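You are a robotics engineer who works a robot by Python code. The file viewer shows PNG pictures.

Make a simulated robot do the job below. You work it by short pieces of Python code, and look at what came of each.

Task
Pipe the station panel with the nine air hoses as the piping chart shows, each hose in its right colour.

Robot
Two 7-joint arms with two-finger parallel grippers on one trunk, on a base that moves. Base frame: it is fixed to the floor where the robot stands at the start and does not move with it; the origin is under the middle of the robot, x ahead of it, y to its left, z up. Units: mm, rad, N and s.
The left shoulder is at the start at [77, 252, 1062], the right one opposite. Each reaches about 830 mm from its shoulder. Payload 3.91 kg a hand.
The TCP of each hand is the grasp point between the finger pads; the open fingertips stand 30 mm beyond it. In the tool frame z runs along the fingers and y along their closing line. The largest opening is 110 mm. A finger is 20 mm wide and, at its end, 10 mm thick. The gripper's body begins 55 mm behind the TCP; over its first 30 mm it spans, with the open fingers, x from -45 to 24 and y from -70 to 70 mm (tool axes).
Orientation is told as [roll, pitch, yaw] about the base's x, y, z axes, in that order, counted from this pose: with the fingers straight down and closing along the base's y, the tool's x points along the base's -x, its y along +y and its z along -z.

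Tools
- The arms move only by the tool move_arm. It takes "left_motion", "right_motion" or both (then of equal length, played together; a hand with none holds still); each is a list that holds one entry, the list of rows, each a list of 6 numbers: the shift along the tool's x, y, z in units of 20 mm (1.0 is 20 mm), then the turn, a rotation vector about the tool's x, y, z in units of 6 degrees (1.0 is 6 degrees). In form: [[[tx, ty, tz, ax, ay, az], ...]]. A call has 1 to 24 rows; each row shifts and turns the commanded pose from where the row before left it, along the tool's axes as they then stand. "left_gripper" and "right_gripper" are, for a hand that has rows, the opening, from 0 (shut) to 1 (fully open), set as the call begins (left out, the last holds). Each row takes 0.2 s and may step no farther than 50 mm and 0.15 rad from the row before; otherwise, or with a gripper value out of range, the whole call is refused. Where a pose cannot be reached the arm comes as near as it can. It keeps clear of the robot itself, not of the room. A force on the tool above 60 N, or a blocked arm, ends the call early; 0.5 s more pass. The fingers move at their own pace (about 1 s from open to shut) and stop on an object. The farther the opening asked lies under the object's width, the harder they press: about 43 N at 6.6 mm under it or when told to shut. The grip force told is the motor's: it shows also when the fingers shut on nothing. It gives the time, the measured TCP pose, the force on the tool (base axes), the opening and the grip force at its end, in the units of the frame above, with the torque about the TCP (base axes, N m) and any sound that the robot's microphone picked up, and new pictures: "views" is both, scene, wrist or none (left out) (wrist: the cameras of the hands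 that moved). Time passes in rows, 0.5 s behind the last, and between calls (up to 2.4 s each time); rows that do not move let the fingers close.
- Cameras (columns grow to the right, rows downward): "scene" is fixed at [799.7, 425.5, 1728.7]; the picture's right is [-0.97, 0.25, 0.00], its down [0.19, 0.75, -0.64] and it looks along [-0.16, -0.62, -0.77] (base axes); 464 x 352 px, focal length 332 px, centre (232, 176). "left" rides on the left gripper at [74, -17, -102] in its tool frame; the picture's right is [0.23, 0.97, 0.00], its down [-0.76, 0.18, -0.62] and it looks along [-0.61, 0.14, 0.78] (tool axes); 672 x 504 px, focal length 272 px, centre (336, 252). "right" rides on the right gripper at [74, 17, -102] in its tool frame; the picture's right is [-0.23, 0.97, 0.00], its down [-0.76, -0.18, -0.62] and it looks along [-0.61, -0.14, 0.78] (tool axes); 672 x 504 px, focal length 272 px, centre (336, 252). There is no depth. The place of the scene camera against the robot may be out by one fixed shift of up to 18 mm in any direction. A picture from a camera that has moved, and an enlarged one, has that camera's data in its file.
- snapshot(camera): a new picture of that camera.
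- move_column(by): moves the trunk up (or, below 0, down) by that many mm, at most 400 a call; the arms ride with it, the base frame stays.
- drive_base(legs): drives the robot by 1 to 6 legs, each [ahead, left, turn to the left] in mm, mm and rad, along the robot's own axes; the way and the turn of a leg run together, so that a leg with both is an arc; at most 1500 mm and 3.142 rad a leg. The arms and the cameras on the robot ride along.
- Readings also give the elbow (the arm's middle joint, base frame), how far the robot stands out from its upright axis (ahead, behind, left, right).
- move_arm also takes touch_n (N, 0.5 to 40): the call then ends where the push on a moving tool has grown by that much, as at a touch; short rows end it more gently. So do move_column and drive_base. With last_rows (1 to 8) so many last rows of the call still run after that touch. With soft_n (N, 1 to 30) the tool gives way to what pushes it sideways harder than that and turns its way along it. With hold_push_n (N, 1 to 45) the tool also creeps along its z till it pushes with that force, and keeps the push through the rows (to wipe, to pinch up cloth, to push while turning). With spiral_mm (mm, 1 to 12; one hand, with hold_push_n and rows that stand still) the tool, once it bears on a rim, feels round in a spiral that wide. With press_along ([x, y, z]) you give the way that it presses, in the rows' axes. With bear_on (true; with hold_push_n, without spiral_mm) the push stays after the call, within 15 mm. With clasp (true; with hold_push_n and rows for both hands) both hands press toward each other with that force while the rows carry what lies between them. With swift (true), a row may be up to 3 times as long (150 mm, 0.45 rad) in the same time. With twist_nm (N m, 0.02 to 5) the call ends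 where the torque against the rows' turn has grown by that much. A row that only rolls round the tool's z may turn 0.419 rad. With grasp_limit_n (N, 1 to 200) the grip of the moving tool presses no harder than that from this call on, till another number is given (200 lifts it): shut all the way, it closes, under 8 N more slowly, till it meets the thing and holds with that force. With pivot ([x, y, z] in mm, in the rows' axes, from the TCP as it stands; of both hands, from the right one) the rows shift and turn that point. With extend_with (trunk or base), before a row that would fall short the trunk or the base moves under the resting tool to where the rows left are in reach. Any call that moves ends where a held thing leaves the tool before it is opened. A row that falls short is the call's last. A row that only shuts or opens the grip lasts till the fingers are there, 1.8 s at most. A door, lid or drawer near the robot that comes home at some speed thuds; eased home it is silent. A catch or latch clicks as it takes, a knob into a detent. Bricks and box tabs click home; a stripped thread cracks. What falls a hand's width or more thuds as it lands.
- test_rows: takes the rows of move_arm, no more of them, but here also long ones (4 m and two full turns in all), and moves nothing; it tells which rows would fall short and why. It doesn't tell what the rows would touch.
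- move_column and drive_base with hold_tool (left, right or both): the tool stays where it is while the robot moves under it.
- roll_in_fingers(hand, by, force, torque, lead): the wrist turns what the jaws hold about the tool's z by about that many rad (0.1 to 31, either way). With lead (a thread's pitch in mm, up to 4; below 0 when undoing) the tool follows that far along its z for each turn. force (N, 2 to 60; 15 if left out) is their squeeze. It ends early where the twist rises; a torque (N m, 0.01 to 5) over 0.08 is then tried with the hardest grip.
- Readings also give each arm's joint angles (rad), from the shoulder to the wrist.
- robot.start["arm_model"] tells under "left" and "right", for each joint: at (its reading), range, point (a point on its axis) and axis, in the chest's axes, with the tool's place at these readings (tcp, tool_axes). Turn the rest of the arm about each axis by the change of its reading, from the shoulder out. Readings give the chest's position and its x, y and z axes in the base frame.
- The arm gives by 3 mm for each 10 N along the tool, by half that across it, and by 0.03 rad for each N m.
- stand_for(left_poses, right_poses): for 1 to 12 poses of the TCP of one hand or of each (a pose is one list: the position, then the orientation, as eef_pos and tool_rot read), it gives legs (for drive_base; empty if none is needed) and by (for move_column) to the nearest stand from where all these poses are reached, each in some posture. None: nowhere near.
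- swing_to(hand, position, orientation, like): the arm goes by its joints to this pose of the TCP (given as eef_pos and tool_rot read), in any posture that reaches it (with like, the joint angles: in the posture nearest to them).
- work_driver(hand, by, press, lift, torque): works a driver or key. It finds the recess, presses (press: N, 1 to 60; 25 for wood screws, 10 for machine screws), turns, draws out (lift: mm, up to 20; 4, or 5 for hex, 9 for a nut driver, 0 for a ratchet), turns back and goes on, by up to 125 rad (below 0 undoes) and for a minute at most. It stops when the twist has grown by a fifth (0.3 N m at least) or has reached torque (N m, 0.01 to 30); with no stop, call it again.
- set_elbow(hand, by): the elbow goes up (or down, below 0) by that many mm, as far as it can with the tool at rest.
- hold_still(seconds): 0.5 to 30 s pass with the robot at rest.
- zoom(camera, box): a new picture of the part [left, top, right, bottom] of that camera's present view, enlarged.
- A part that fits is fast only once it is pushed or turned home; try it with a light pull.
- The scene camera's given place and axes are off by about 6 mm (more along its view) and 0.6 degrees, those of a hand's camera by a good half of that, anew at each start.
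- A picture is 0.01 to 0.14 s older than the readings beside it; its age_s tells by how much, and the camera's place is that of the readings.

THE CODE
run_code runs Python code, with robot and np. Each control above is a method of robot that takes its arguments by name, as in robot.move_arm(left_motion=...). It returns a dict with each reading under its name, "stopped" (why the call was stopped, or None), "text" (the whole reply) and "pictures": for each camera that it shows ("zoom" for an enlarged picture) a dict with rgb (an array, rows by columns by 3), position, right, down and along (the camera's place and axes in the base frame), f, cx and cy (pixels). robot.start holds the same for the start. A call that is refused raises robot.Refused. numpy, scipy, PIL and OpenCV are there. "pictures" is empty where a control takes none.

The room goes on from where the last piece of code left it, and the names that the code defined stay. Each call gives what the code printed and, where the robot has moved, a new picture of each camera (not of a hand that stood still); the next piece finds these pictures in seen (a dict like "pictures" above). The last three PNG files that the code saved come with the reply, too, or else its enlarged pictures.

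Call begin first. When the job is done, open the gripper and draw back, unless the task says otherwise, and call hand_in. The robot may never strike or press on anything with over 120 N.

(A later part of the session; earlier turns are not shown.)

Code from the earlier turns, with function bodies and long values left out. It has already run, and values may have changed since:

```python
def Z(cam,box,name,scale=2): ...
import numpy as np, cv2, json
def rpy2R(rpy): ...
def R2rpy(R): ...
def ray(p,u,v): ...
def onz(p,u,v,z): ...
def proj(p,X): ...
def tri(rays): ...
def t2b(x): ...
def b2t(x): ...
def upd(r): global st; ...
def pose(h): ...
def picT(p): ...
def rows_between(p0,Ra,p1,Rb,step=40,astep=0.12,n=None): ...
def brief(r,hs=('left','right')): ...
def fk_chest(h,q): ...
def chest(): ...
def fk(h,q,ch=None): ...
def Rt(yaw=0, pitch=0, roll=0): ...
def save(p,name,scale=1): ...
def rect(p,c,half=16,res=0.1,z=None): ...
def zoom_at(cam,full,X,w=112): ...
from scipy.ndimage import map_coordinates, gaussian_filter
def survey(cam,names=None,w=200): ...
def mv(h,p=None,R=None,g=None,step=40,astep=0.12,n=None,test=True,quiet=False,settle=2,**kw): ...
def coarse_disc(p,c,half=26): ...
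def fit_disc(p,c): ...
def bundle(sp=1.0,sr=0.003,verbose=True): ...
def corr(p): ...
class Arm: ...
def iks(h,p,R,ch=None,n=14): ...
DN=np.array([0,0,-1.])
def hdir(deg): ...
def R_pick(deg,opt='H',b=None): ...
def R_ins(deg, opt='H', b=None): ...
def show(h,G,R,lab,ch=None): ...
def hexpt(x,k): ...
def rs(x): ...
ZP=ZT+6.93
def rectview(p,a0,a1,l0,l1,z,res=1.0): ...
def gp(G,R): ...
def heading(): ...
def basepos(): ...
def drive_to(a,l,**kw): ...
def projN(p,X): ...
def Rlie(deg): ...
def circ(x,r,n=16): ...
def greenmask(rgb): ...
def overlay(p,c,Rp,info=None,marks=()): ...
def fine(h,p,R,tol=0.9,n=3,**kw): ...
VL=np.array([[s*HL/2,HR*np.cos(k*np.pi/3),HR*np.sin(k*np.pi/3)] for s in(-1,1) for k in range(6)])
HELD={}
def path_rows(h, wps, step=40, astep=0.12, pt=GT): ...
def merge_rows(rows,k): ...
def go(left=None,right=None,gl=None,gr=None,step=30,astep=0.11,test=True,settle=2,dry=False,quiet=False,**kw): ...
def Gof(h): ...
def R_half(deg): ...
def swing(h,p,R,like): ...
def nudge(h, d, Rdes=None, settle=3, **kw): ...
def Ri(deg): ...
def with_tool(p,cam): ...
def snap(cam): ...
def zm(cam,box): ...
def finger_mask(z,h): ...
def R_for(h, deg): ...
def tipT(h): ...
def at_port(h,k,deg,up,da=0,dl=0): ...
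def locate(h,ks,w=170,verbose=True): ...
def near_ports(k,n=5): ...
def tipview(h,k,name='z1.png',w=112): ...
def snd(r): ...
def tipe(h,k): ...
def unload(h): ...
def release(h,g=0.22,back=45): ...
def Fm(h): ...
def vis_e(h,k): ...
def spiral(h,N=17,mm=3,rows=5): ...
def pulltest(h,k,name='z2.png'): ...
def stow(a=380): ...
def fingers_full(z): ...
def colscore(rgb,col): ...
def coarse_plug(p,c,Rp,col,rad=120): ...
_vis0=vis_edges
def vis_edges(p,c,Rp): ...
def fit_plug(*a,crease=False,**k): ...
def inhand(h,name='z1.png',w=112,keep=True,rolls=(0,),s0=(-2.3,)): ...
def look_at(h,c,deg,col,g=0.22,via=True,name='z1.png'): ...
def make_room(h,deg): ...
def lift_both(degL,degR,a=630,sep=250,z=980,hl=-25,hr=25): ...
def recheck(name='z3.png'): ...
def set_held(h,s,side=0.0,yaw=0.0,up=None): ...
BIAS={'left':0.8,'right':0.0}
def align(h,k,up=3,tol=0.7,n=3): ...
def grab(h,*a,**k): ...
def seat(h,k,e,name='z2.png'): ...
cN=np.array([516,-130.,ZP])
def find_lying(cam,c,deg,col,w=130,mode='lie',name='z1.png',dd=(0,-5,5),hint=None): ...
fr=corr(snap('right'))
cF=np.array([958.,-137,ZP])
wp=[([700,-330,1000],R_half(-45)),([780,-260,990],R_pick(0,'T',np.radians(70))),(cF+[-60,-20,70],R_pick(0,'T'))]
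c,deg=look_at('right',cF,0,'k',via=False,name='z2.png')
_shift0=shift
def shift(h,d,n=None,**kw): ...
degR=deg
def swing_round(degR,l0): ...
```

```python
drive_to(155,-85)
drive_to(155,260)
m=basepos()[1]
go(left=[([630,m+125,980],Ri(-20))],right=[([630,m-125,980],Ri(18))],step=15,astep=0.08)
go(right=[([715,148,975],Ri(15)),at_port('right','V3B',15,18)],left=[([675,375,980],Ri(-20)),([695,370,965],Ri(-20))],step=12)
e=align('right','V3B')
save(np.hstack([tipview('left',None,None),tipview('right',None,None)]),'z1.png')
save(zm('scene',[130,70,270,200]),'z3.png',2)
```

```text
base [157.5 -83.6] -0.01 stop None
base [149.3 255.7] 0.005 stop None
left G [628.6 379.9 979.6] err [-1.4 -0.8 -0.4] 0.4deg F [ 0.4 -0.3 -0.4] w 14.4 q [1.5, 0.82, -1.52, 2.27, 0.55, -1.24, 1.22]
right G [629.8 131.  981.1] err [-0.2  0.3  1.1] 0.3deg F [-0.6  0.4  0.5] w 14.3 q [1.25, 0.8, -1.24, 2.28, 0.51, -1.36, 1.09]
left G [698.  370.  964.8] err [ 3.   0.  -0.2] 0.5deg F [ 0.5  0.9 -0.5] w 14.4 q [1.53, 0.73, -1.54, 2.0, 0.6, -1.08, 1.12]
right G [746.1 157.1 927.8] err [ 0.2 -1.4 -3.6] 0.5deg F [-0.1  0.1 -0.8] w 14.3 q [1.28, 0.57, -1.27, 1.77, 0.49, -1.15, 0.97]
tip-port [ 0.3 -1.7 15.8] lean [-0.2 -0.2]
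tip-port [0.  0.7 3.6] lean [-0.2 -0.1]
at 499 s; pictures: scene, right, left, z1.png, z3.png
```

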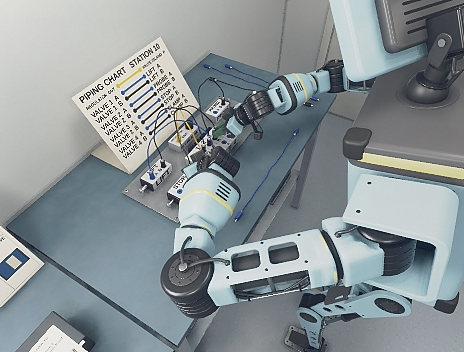

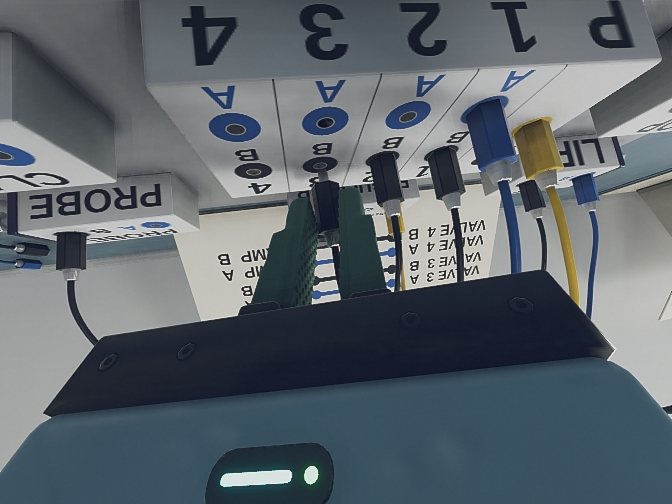

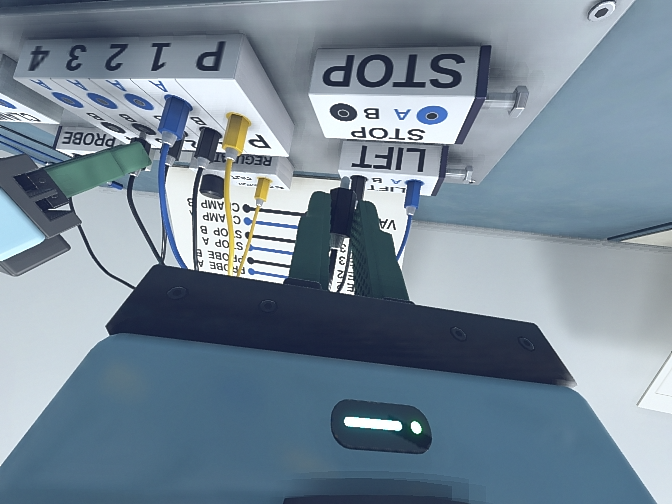

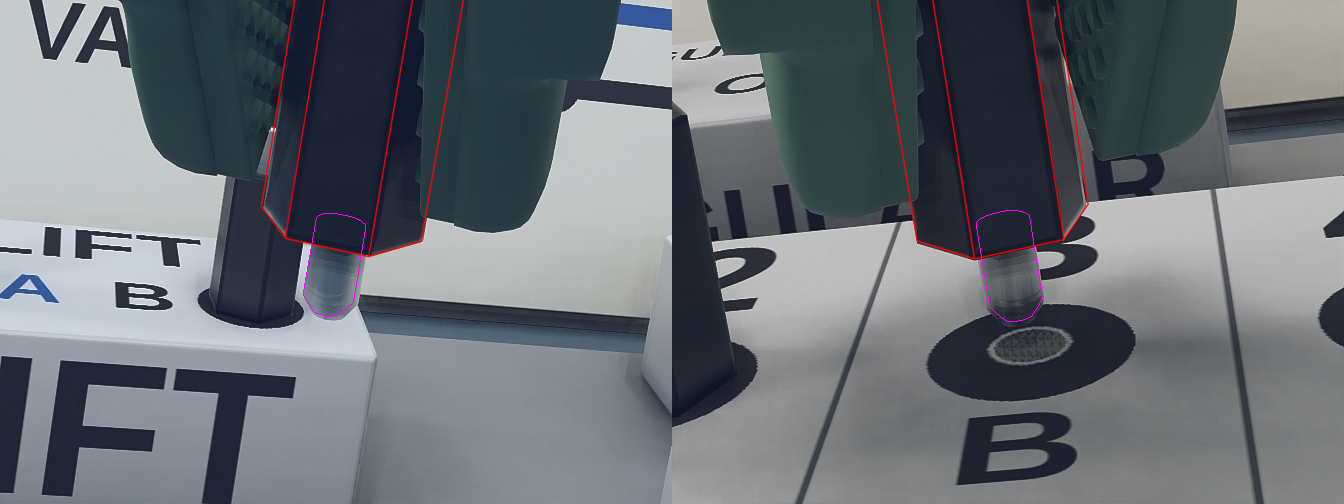

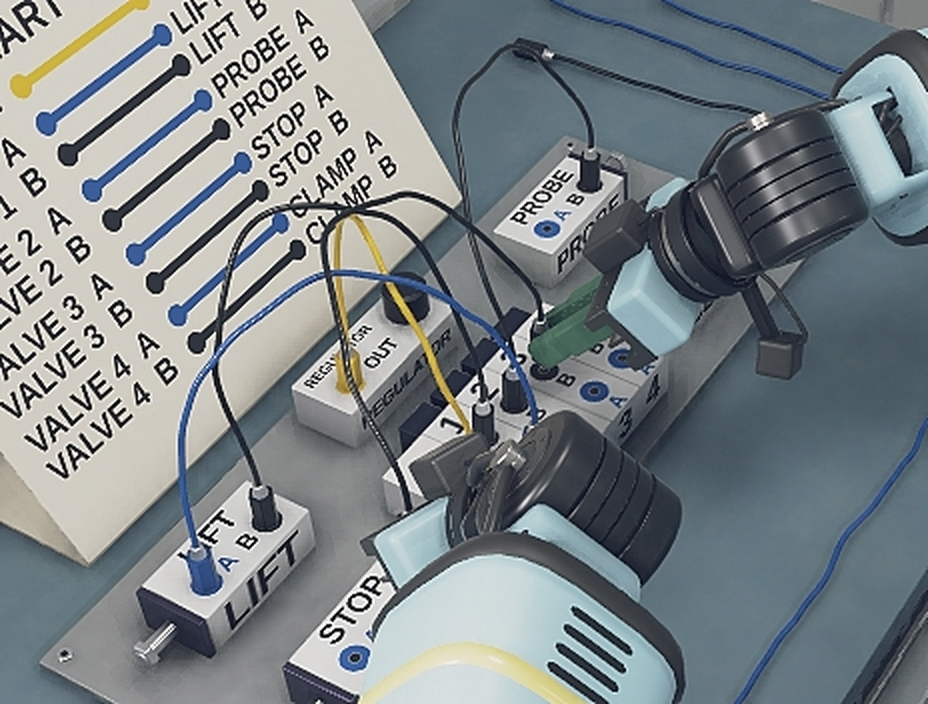

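```python
seat('right','V3B',e,name='z1.png')
release('right')
go(right=[([635,100,990],Ri(20))],step=20,quiet=True)
go(left=[at_port('left','STOPB',-20,18)],step=12)
e=align('left','STOPB')
seat('left','STOPB',e)
release('left')
go(left=[([625,410,990],Ri(-20))],step=20,quiet=True)
save(zm('scene',[130,70,270,200]),'z3.png',2)
```

```text
['the right tool went since the first touch: [-1.1, -0.1, -7.3]'] ['heard: snap'] stopped in row 5 (right hand): it sank and bears again, or is held fro
pushed [ 1.   0.3 -8.7]
pulled [ 1.   0.3 -8.7] [-1.3 -0.3 -6.3]
unloaded [ 0.  -0.4  2.4]
opened 24.3 [ 0.4 -0.4 -0.4]
back [713.4 148.7 935.5] [-0.  -0.6 -1.5] None []
left G [713.4 356.2 927.7] err [-2.2 -0.9 -1.4] 0.5deg F [ 0.1 -0.2 -0.1] w 14.4 q [1.47, 0.66, -1.55, 1.88, 0.55, -1.02, 1.12]
tip-port [-1.3 -1.  17.1] lean [-0.2  0. ]
tip-port [ 0.2 -0.2  3.2] lean [-0.1  0. ]
['the left tool went since the first touch: [-1.0, 1.4, -7.0]'] ['heard: snap'] stopped in row 5 (left hand): it sank and bears again, or is held from
pushed [ 0.9 -0.3 -8.8]
pulled [ 1.  -0.2 -8.9] [-1.4 -2.2 -3.6]
unloaded [-1.7  1.3  0.5]
opened 24.5 [-0.1 -0.5  0. ]
back [683.6 367.7 931.7] [-0.3  0.1 -0.6] None []
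at 534 s; pictures: scene, right, left, z1.png, z2.png, z3.png
```

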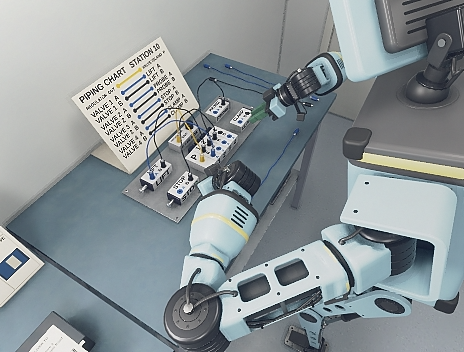

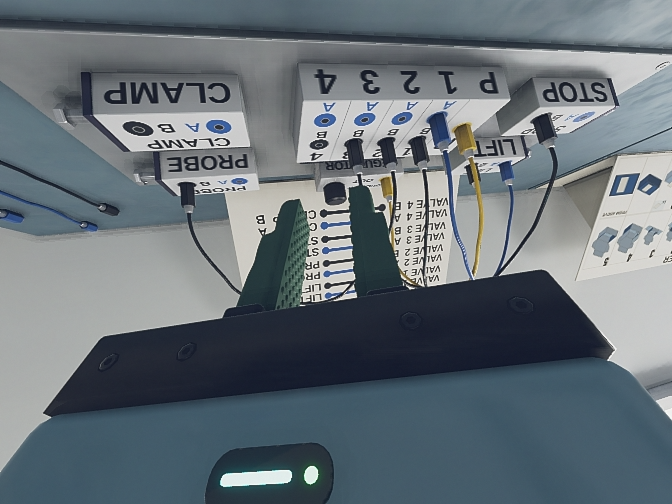

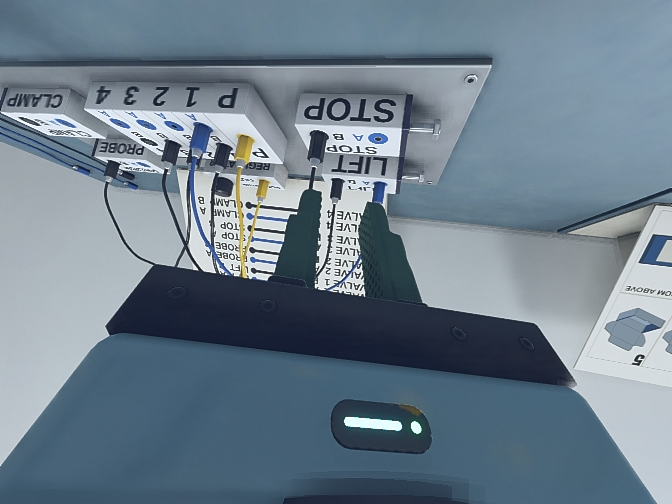

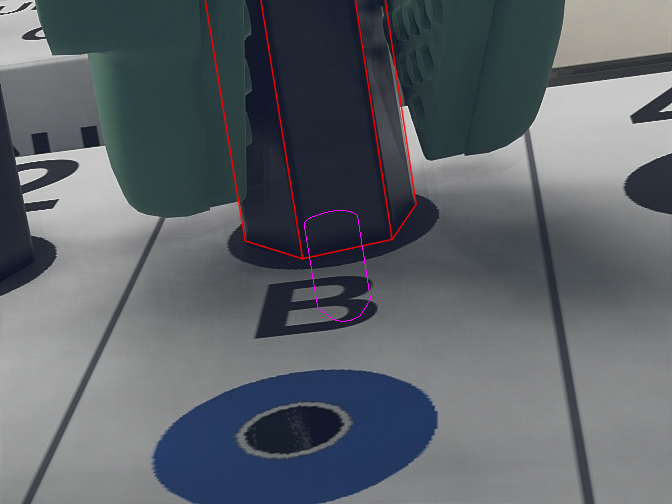

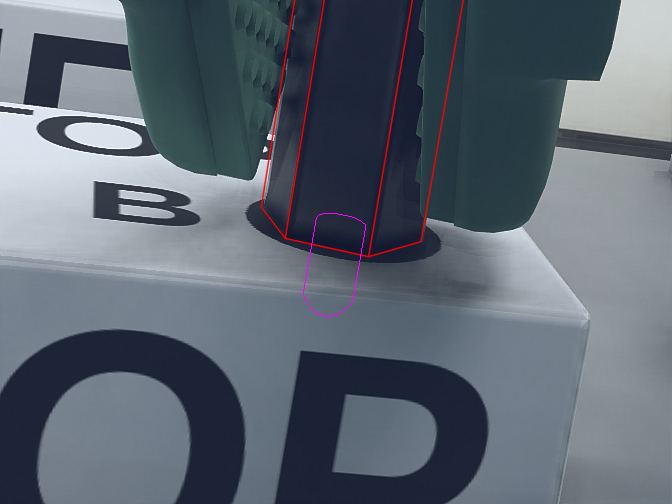

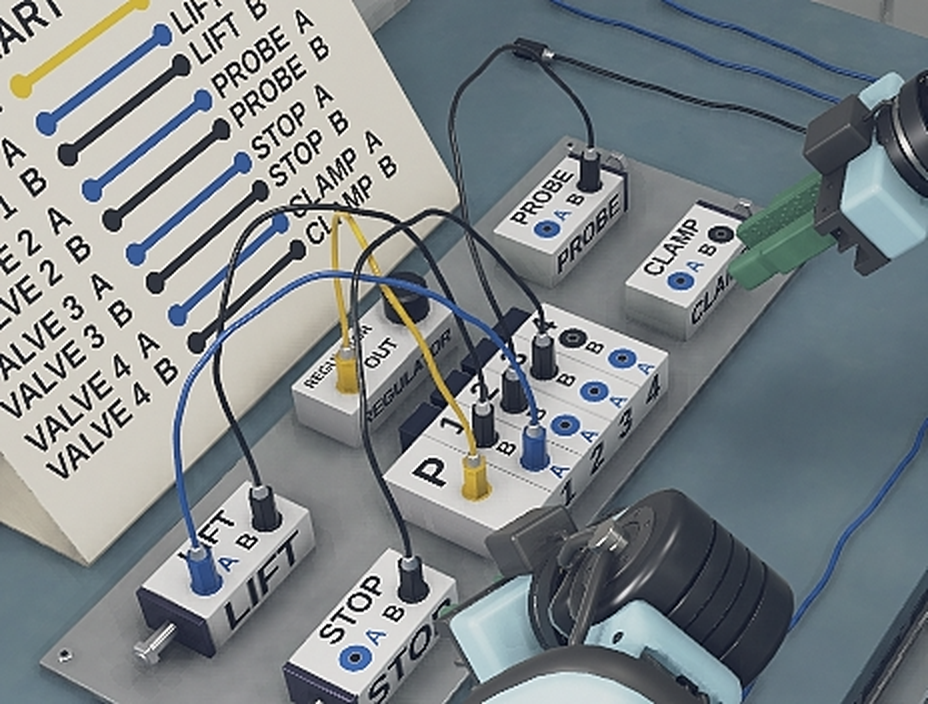

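```python
BIAS['right']=0.7
stow(370)
drive_to(150,160)
c,deg=look_at('left',[520.8,381.5],90,'b',name=None)
grab('left',c,deg,'b',name='z1.png');degL=deg
make_room('left',deg)
c,deg=look_at('right',[515,-59],-90,'b',name=None)
grab('right',c,deg,'b',name='z2.png');degR=deg
```

```text
base [150.  162.8] 0.004 stop None
plug [521.3 382.  856.7] deg 89.7 {'n': 50, 'rms': 0.08, 'inl': 0.88}
plug [520.3 382.1 856.7] deg 89.2 {'n': 53, 'rms': 0.52, 'inl': 0.68}
  offset [-0.9 -0.9  0. ]
corner z 850.1 F [ 1.  -0.1  0.2] stopped in row 14 (left hand): the force on the tool changed
width 14.4 grip 43.1 F [-0.9 -0.5  0.6]
left held along/side [-3.6 -0.1] yaw -0.1 roll 0 {'n': 79, 'rms': 0.25, 'inl': 0.96}
plug [515.5 -55.7 856.7] deg -91.0 {'n': 55, 'rms': 0.01, 'inl': 0.98}
plug [515.7 -57.  856.7] deg -91.0 {'n': 63, 'rms': 0.49, 'inl': 1.0}
  offset [ 1.  -1.2  0. ]
plug [514.7 -55.8 856.7] deg -91.0 {'n': 64, 'rms': 0.01, 'inl': 1.0}
  offset [ 0.4 -0.1  0. ]
corner z 850.4 F [0.5 0.1 0.6] stopped in row 14 (right hand): the force on the tool change
width 14.6 grip 42.8 F [ 0.6 -0.3  0.1]
right held along/side [-2.5 -0. ] yaw -0.1 roll 0 {'n': 90, 'rms': 0.08, 'inl': 0.99}
at 560 s; pictures: scene, right, left, z1.png, z2.png
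```

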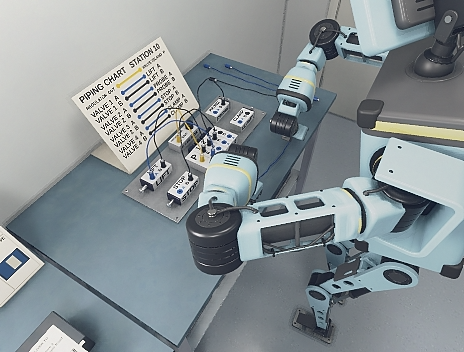

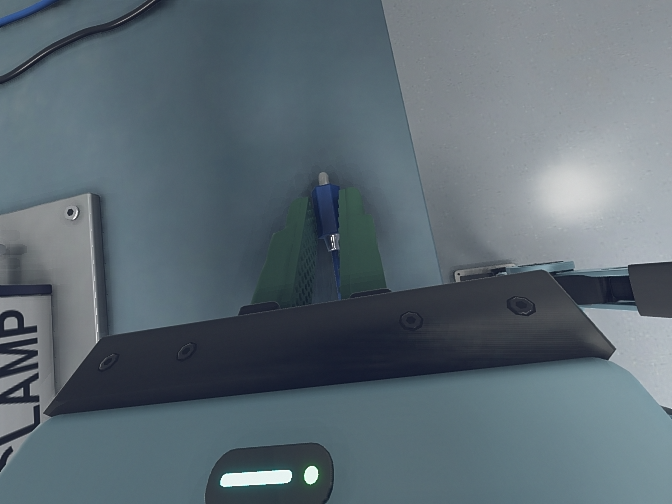

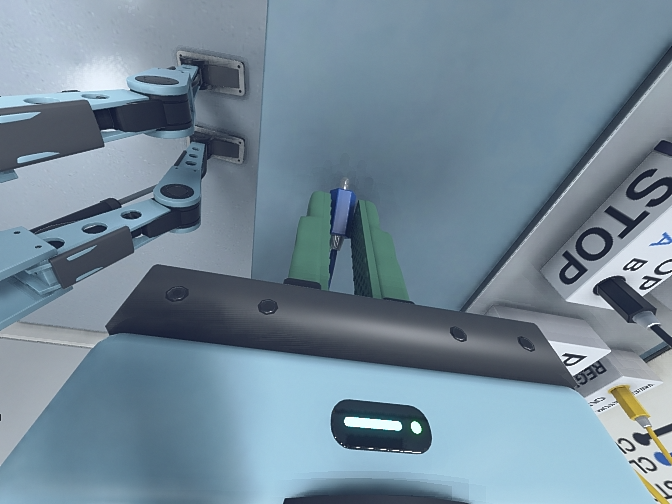

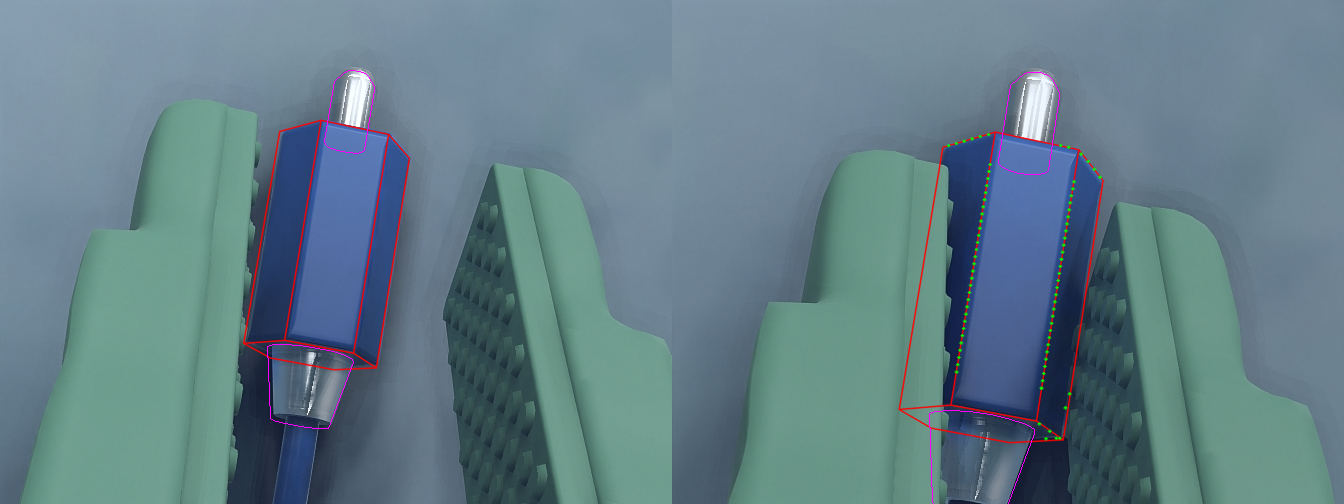

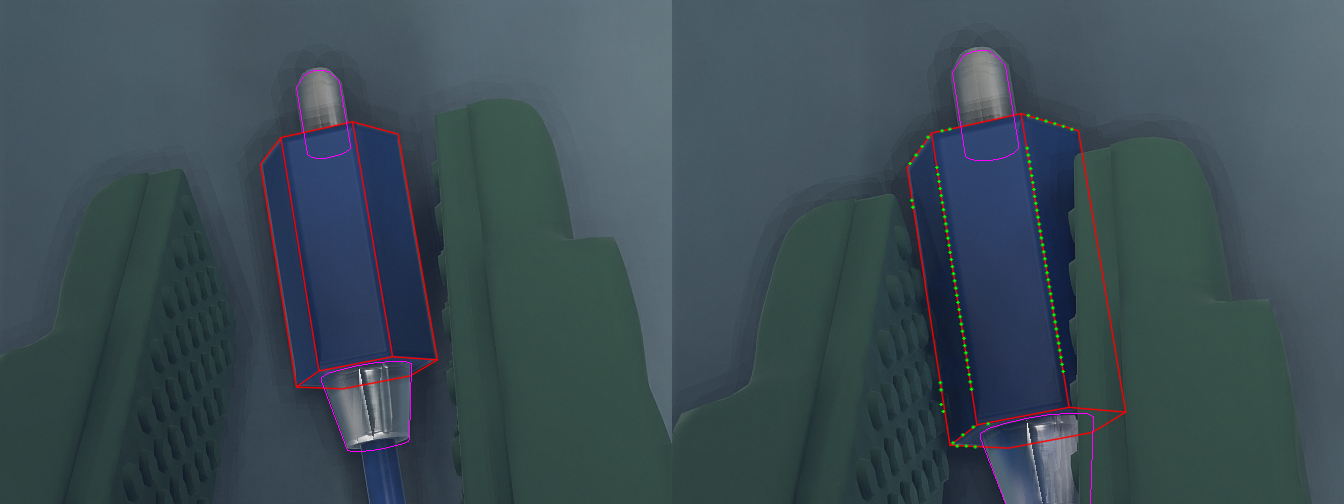

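```python
lift_both(degL,degR,a=620,hl=-12,hr=15)
drive_to(155,85)
go(right=[at_port('right','PROBEA',12,26,da=-110,dl=-15),at_port('right','PROBEA',12,16)],left=[([640,215,965],Ri(-8)),([670,210,955],Ri(-6))],step=10)
e=align('right','PROBEA')
save(np.hstack([tipview('left',None,None),tipview('right',None,None)]),'z1.png')
save(zm('scene',[130,70,270,200]),'z3.png',2)
```

```text
left G [619.6 286.2 980. ] err [-0.4 -1.3  0. ] 0.2deg F [ 0.4 -0.4 -1.5] w 14.4 q [1.62, 0.76, -1.67, 2.31, 0.5, -1.36, 1.47]
right G [621.2  35.7 981. ] err [ 1.2 -1.8  1. ] 0.4deg F [-1.2  0.8  0.3] w 14.6 q [1.56, 0.81, -1.6, 2.32, 0.51, -1.33, 1.37]
base [152.7  86.2] 0.004 stop None
left G [671.2 208.  951.2] err [ 1.2 -2.  -3.8] 0.1deg F [ 0.7  0.8 -0.6] w 14.4 q [1.57, 0.68, -1.66, 2.12, 0.47, -1.34, 1.49]
right G [819.4  34.4 929.4] err [-0.8  0.2  1.6] 0.3deg F [ 0.1 -0.  -0.7] w 14.6 q [1.55, 0.35, -1.57, 1.4, 0.62, -0.99, 1.13]
tip-port [-1.2 -0.2 17.2] lean [0.  0.3]
tip-port [0.5 1.3 1.9] lean [0.  0.3]
tip-port [-0.2 -0.5  3.1] lean [0.1 0.3]
at 577 s; pictures: scene, right, left, z1.png, z3.png
```

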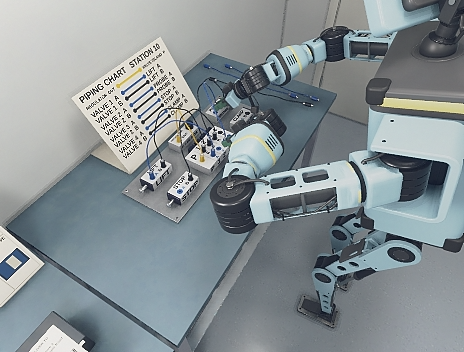

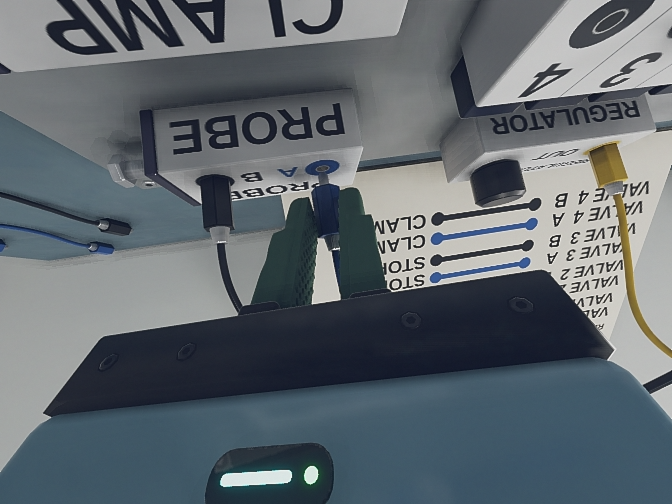

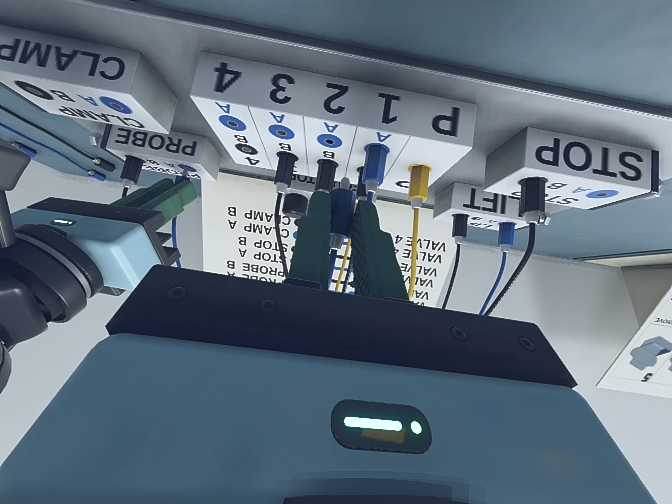

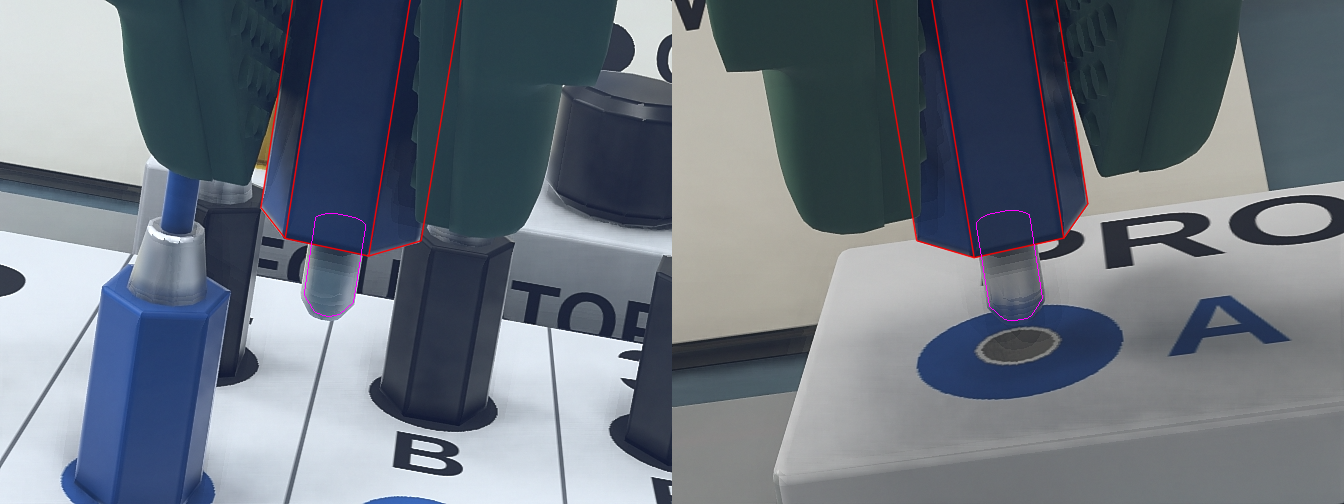

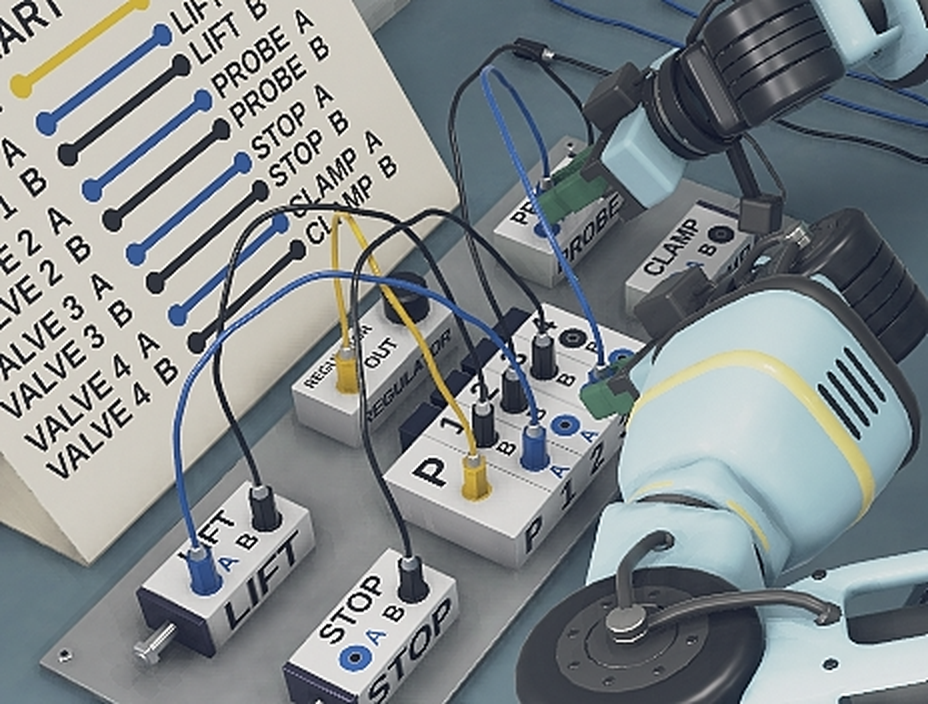

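```python
seat('right','PROBEA',e,name='z1.png')
release('right')
go(right=[([720,-10,965],Ri(16)),([630,-90,995],Ri(22))],step=18,quiet=True)
go(left=[at_port('left','V2A',3,22,da=-22),at_port('left','V2A',3,14)],step=10)
e=align('left','V2A');tipview('left',None,'z2.png');
```

```text
['the right tool went since the first touch: [-0.6, 0.3, -6.4]'] ['heard: snap'] stopped in row 5 (right hand): it sank and bears again, or is held fro
pushed [ 1.1  0.4 -9.2]
pulled [ 1.   0.2 -9.3] [-2.4  1.3 -5.4]
unloaded [ 2.3 -0.5 -0.3]
opened 24.5 [ 0.3  0.4 -0.5]
back [788.4  27.8 931.4] [-0.4 -0.1  0. ] None []
left G [706.6 196.1 926.1] err [-1.8  1.3  1.5] 0.1deg F [-0.6 -0.9 -0.1] w 14.4 q [1.52, 0.53, -1.63, 1.91, 0.44, -1.4, 1.57]
tip-port [-1.9  0.9 15.7] lean [-0.2 -0. ]
tip-port [ 1.8 -0.7  2.8] lean [-0.1 -0. ]
tip-port [0.4 1.3 2.8] lean [-0.1 -0. ]
at 602 s; pictures: scene, right, left, z1.png, z2.png
```

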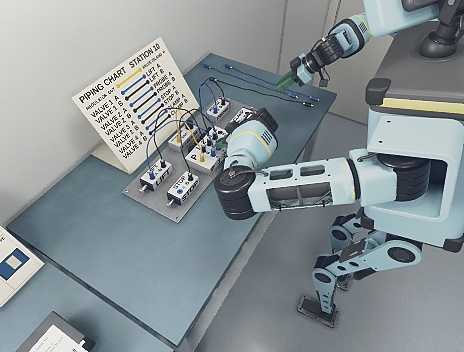

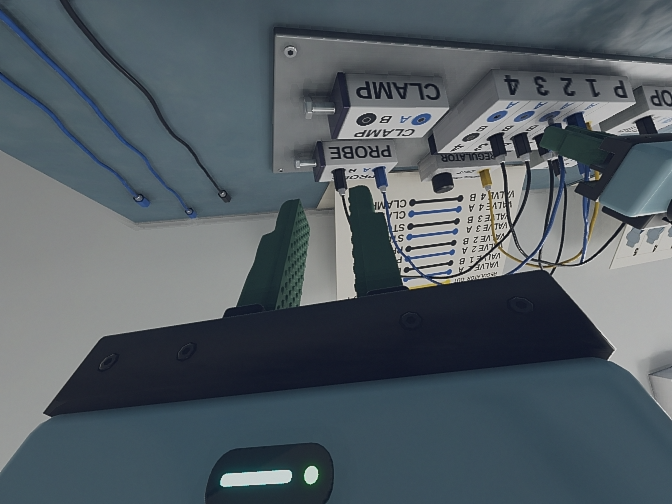

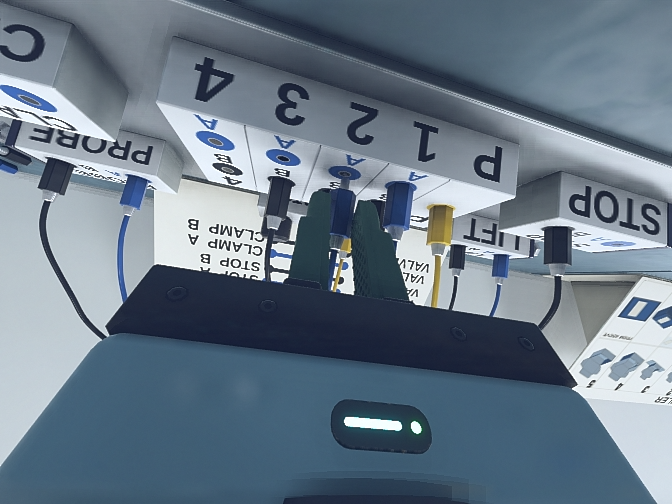

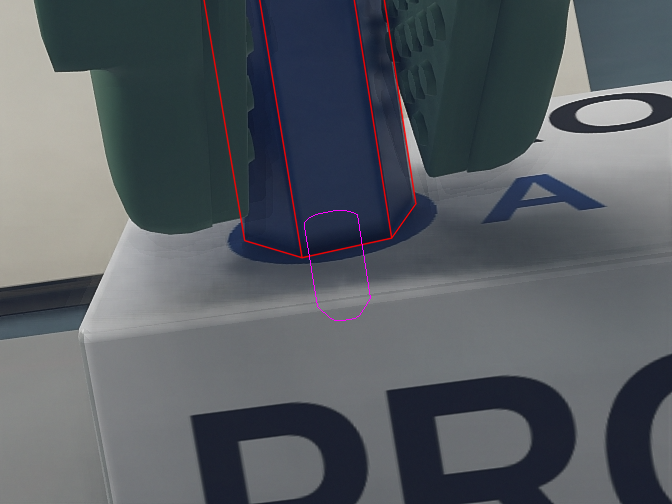

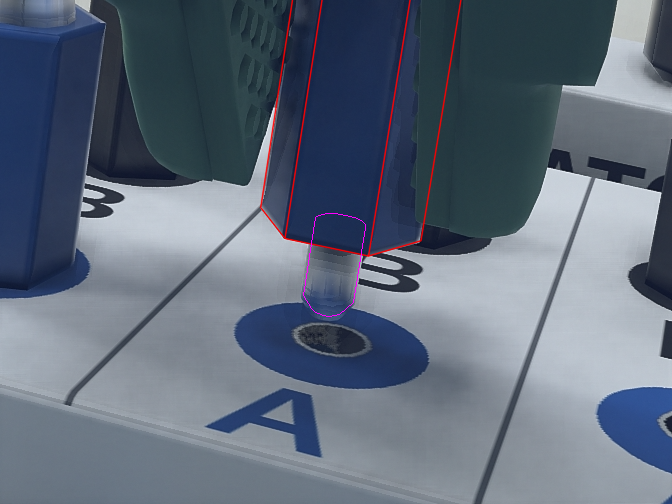

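```python
seat('left','V2A',e)
release('left')
go(left=[([620,215,985],Ri(-8))],step=20,quiet=True)
stow(340)
save(zm('scene',[130,70,270,200]),'z3.png',2)
drive_to(155,-160)
drive_to(245,-160)
cN=np.array([535.5,-236.6,ZP])
go(left=[([545,-70,1000],R_half(135)),(cN+[10,0,110],R_half(184)),(cN+[15,0,32],R_pick(184,'T')),(cN,R_pick(184,'T'))],dry=True)
go(left=[([545,-70,1000],R_half(135)),(cN+[10,0,110],R_half(184))],step=25)
c,deg=look_at('left',cN,184,'k',via=False)
```

```text
['the left tool went since the first touch: [-0.8, 0.8, -7.5]'] ['heard: snap'] stopped in row 5 (left hand): it sank and bears again, or is held from
pushed [ 1.   0.1 -8.7]
pulled [ 0.5  0.2 -8.4] [-1.  -1.2 -5.6]
unloaded [ 1.6 -0.3  3. ]
opened 24.7 [-0.4  0.1  0.4]
back [673.6 193.1 932.8] [-0.4  0.   0. ] None []
base [ 157.1 -156.6] 0.007 stop None
base [ 247.2 -162.8] 0.005 stop None
every row is in reach
left G [ 546.5 -237.9  967.3] err [ 1.  -1.3  0.6] 0.2deg F [0.1 0.5 0. ] w 24.7 q [1.84, 0.01, -1.69, 1.88, 1.54, -1.46, 1.94]
plug [ 536.  -234.9  856.7] deg 186.2 {'n': 47, 'rms': 0.71, 'inl': 1.0}
at 633 s; pictures: scene, right, left, z2.png, z3.png, z1.png
```

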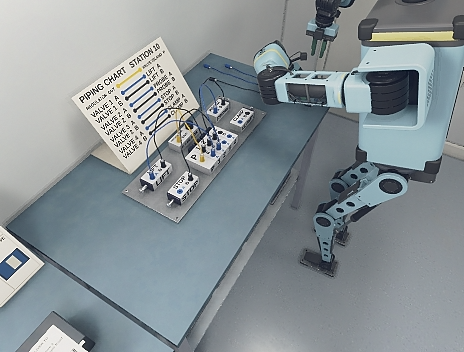

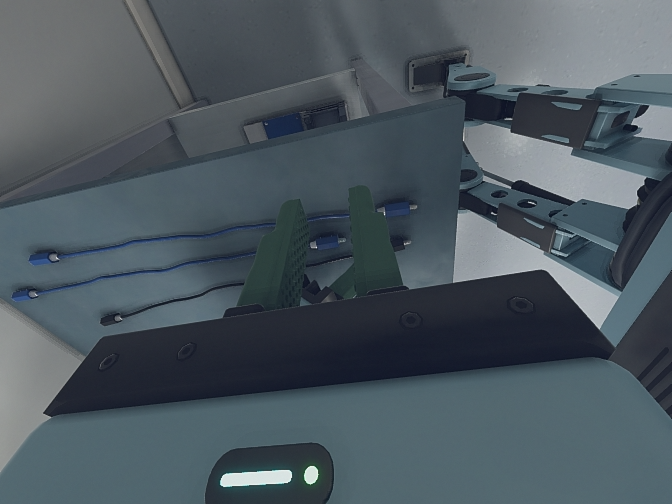

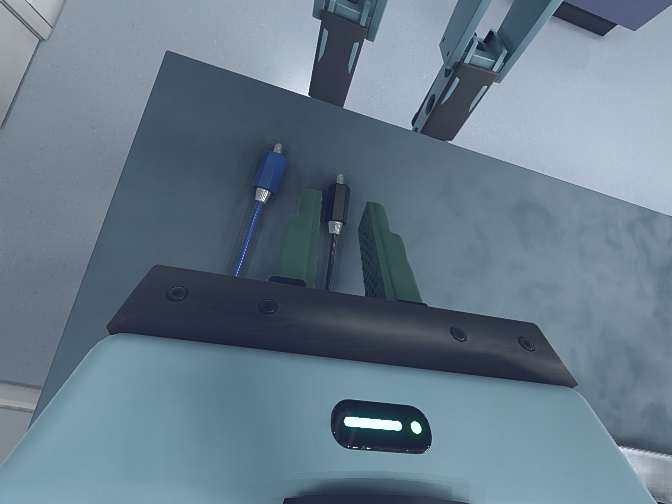

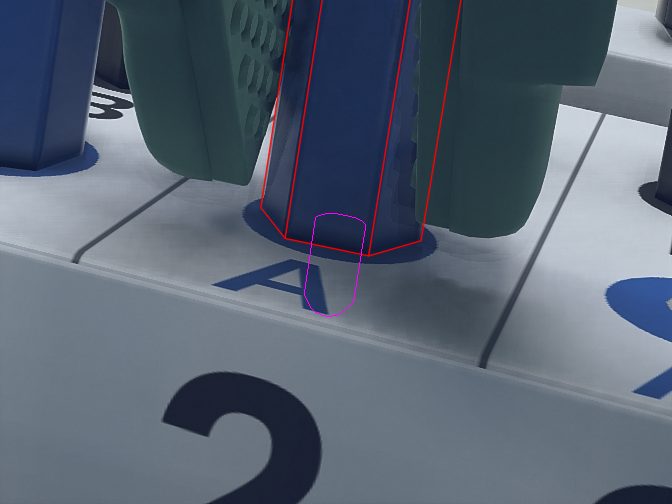

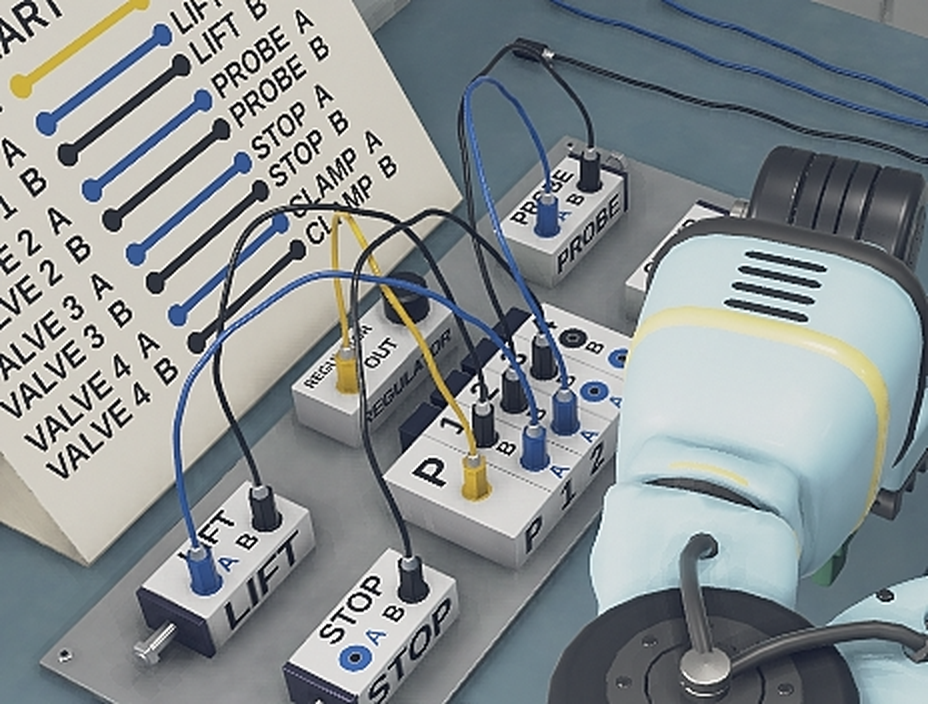

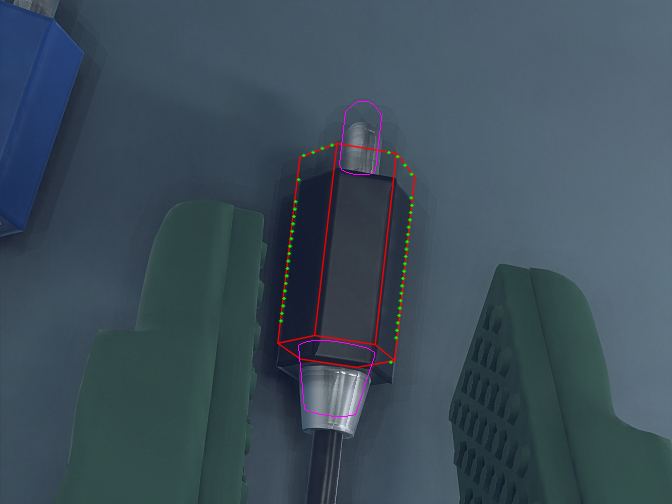

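```python
def edge_score(p,c,Rp):
    g=gaussian_filter(p['rgb'].astype(float),(1,1,0));m=fingers_full(p);s=0
    for i,j,sil,gr,_ in _vis0(p,c,Rp)[0]:
        if not sil: continue
        a,b=projN(p,VL[[i,j]]@Rp.T+c);Ln=np.linalg.norm(b-a)
        if Ln<5: continue
        n=np.array([(b-a)[1],-(b-a)[0]])/Ln;P=a+np.outer(np.linspace(.1,.9,max(3,int(Ln/4))),b-a)
        P=P[(P[:,0]>4)&(P[:,0]<667)&(P[:,1]>4)&(P[:,1]<499)];P=P[~m[P[:,1].astype(int),P[:,0].astype(int)]]
        if len(P)==0: continue
        f=lambda Q:np.stack([map_coordinates(g[...,k],[Q[:,1]-.5,Q[:,0]-.5],order=1) for k in range(3)],1)
        s+=np.minimum(np.linalg.norm(f(P+2.5*n)-f(P-2.5*n),axis=1),60).sum()
    return s
def find_lying(cam,c,deg,col,w=130,mode='lie',name='z1.png',dd=(0,-5,5),hint=None):
    full=corr(snap(cam));z=corr(zoom_at(cam,full,c,w));best=None;c=np.array([c[0],c[1],ZP]);side=np.cross(-DN,hdir(deg));u=hdir(deg)
    def tryfit(c1,Rp0):
        c1,Rp,info=fit_plug(z,c1,Rp0,'lie',ranges=(14,7,4),prior=(1,10,10,10),crease=True)
        c1,Rp,info=fit_plug(z,c1,Rp,mode,ranges=(5,3,3),prior=(1,10,10,10))
        return (edge_score(z,c1,Rp) if info['n']>=8 else 0,c1,Rp,info)
    res=[]
    for d in dd:
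        Rp0=Rlie(deg+d);cc_=onz(z,*(hint or coarse_plug(z,c,Rp0,col,200)),ZP)
        for c1 in ([cc_] if hint else [cc_,c]+([cc_+s*side for s in(-4,4,-7,7)] if d==0 and col=='k' else [])): res.append(tryfit(c1,Rp0))
    best=max(res,key=lambda o:o[0])
    res+=[tryfit(best[1]+s*u,best[2]) for s in(-3,-1.5,1.5,3)]
    sc,c,Rp,info=max(res,key=lambda o:o[0])
    deg=(np.degrees(np.arctan2(Rp[1,0],Rp[0,0]))-deg+180)%360-180+deg;print('plug',c,'deg %.1f'%deg,'edge %d'%sc,{k:round(v,2) for k,v in info.items() if k!='pts'})
    bad=info['n']*info.get('inl',0)<20
    if name or bad: save(overlay(z,c,Rp,info),name or 'zbad.png')
    if bad: raise RuntimeError('poor fit')
    return c,deg,z
c,deg,z=find_lying('left',c,deg,'k',name='z3.png')
grab('left',c,deg,'k',name='z1.png');degL=deg
```

```text
plug [ 539.6 -234.5  856.7] deg 185.9 edge 5290 {'n': 50, 'rms': 0.46, 'inl': 0.94}
plug [ 537.2 -235.5  856.7] deg 185.7 edge 5026 {'n': 56, 'rms': 0.56, 'inl': 0.66}
  offset [-2.9 -1.3  0. ]
plug [ 541.  -234.1  856.7] deg 186.1 edge 6180 {'n': 59, 'rms': 0.83, 'inl': 0.92}
  offset [2.4 0.7 0. ]
plug [ 540.9 -233.2  856.7] deg 186.1 edge 6613 {'n': 58, 'rms': 1.03, 'inl': 0.97}
  offset [ 0.2 -0.3  0. ]
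corner z 849.9 F [-0.1  0.7  0.1] stopped in row 14 (left hand): the force on the tool changed
width 14.5 grip 43.4 F [-0.2  0.2  0.1]
left held along/side [-0.4 -0.3] yaw 1.2 roll 0 {'n': 78, 'rms': 1.11, 'inl': 0.55}
at 641 s; pictures: scene, left, z3.png, z1.png
```

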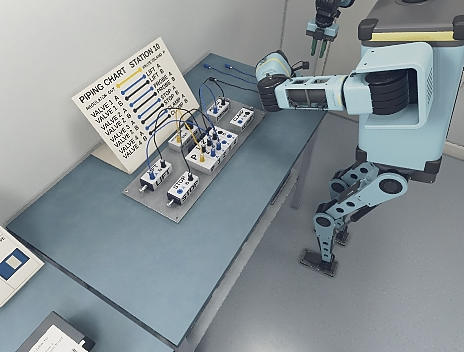

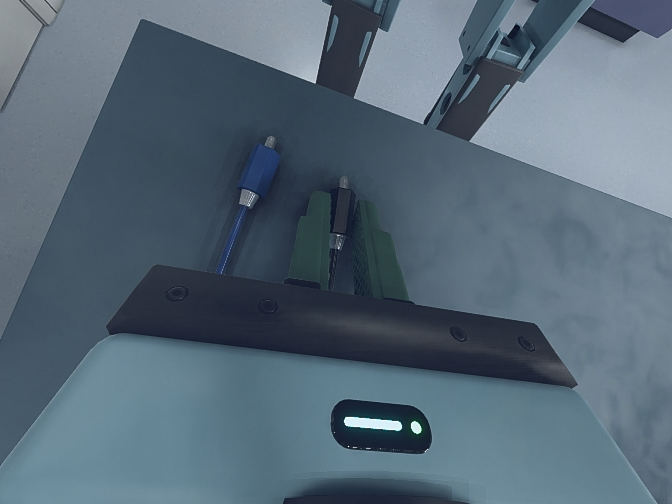

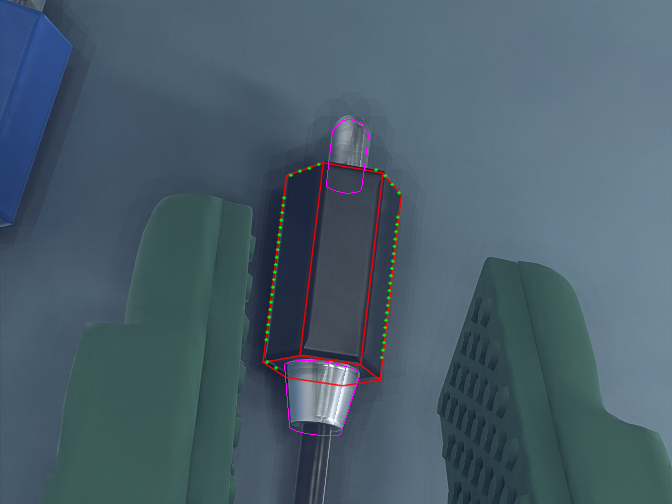

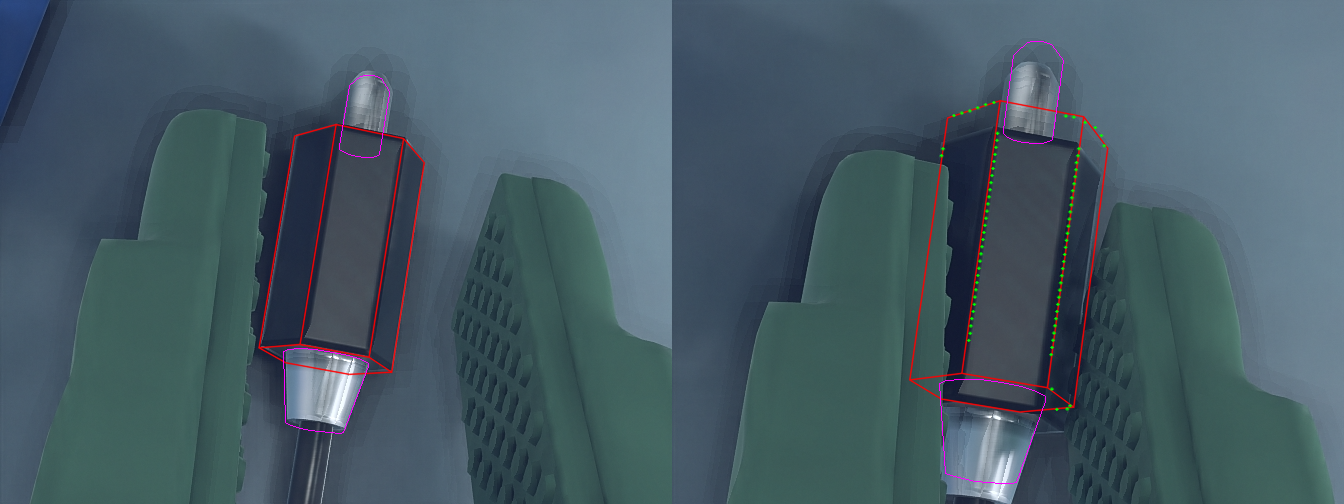

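```python
def remeasure(h):
    full=corr(snap(h));tp,tR=full['tool'];z=corr(zoom_at(h,full,tp+tR@[1,0,32],112));tp,tR=z['tool'];best=None
    for s in np.arange(-6,1.6,0.15):
        for sd in(-0.4,-0.2,0,0.2,0.4):
            set_held(h,s,sd);sc=edge_score(z,tp+tR@HELD[h][0],tR@HELD[h][1])
            if best is None or sc>best[0]: best=(sc,s,sd)
    set_held(h,best[1],best[2]);print(h,'remeasured',np.round(best,2).tolist())
    return overlay(z,tp+tR@HELD[h][0],tR@HELD[h][1])
save(remeasure('left'),'z1.png')
make_room('left',degL)
cF=np.array([974.,-192,ZP])
wp=[([720,-400,1000],R_half(-45)),([800,-320,990],R_pick(5,'T',np.radians(70))),(cF+[-60,-20,70],R_pick(5,'T'))]
go(right=wp+[(cF+[-15,0,32],R_pick(5,'T')),(cF+[3,0,0],R_pick(5,'T'))],dry=True)
go(right=wp,step=25)
c,deg=look_at('right',cF,5,'k',via=False,name='z2.png')
```

```text
left remeasured [3191.86, -3.0, 0.4]
every row is in reach
right G [ 913.  -210.5  925.8] err [-1.   1.5 -1. ] 0.4deg F [-0.  -0.1 -0.1] w 24.5 q [1.69, 0.27, -1.78, 1.35, 0.68, -0.99, -1.77]
plug [ 975.3 -187.4  856.7] deg 4.3 edge 3250 {'n': 54, 'rms': 0.88, 'inl': 0.67}
at 650 s; pictures: scene, right, left, z1.png, z2.png
```

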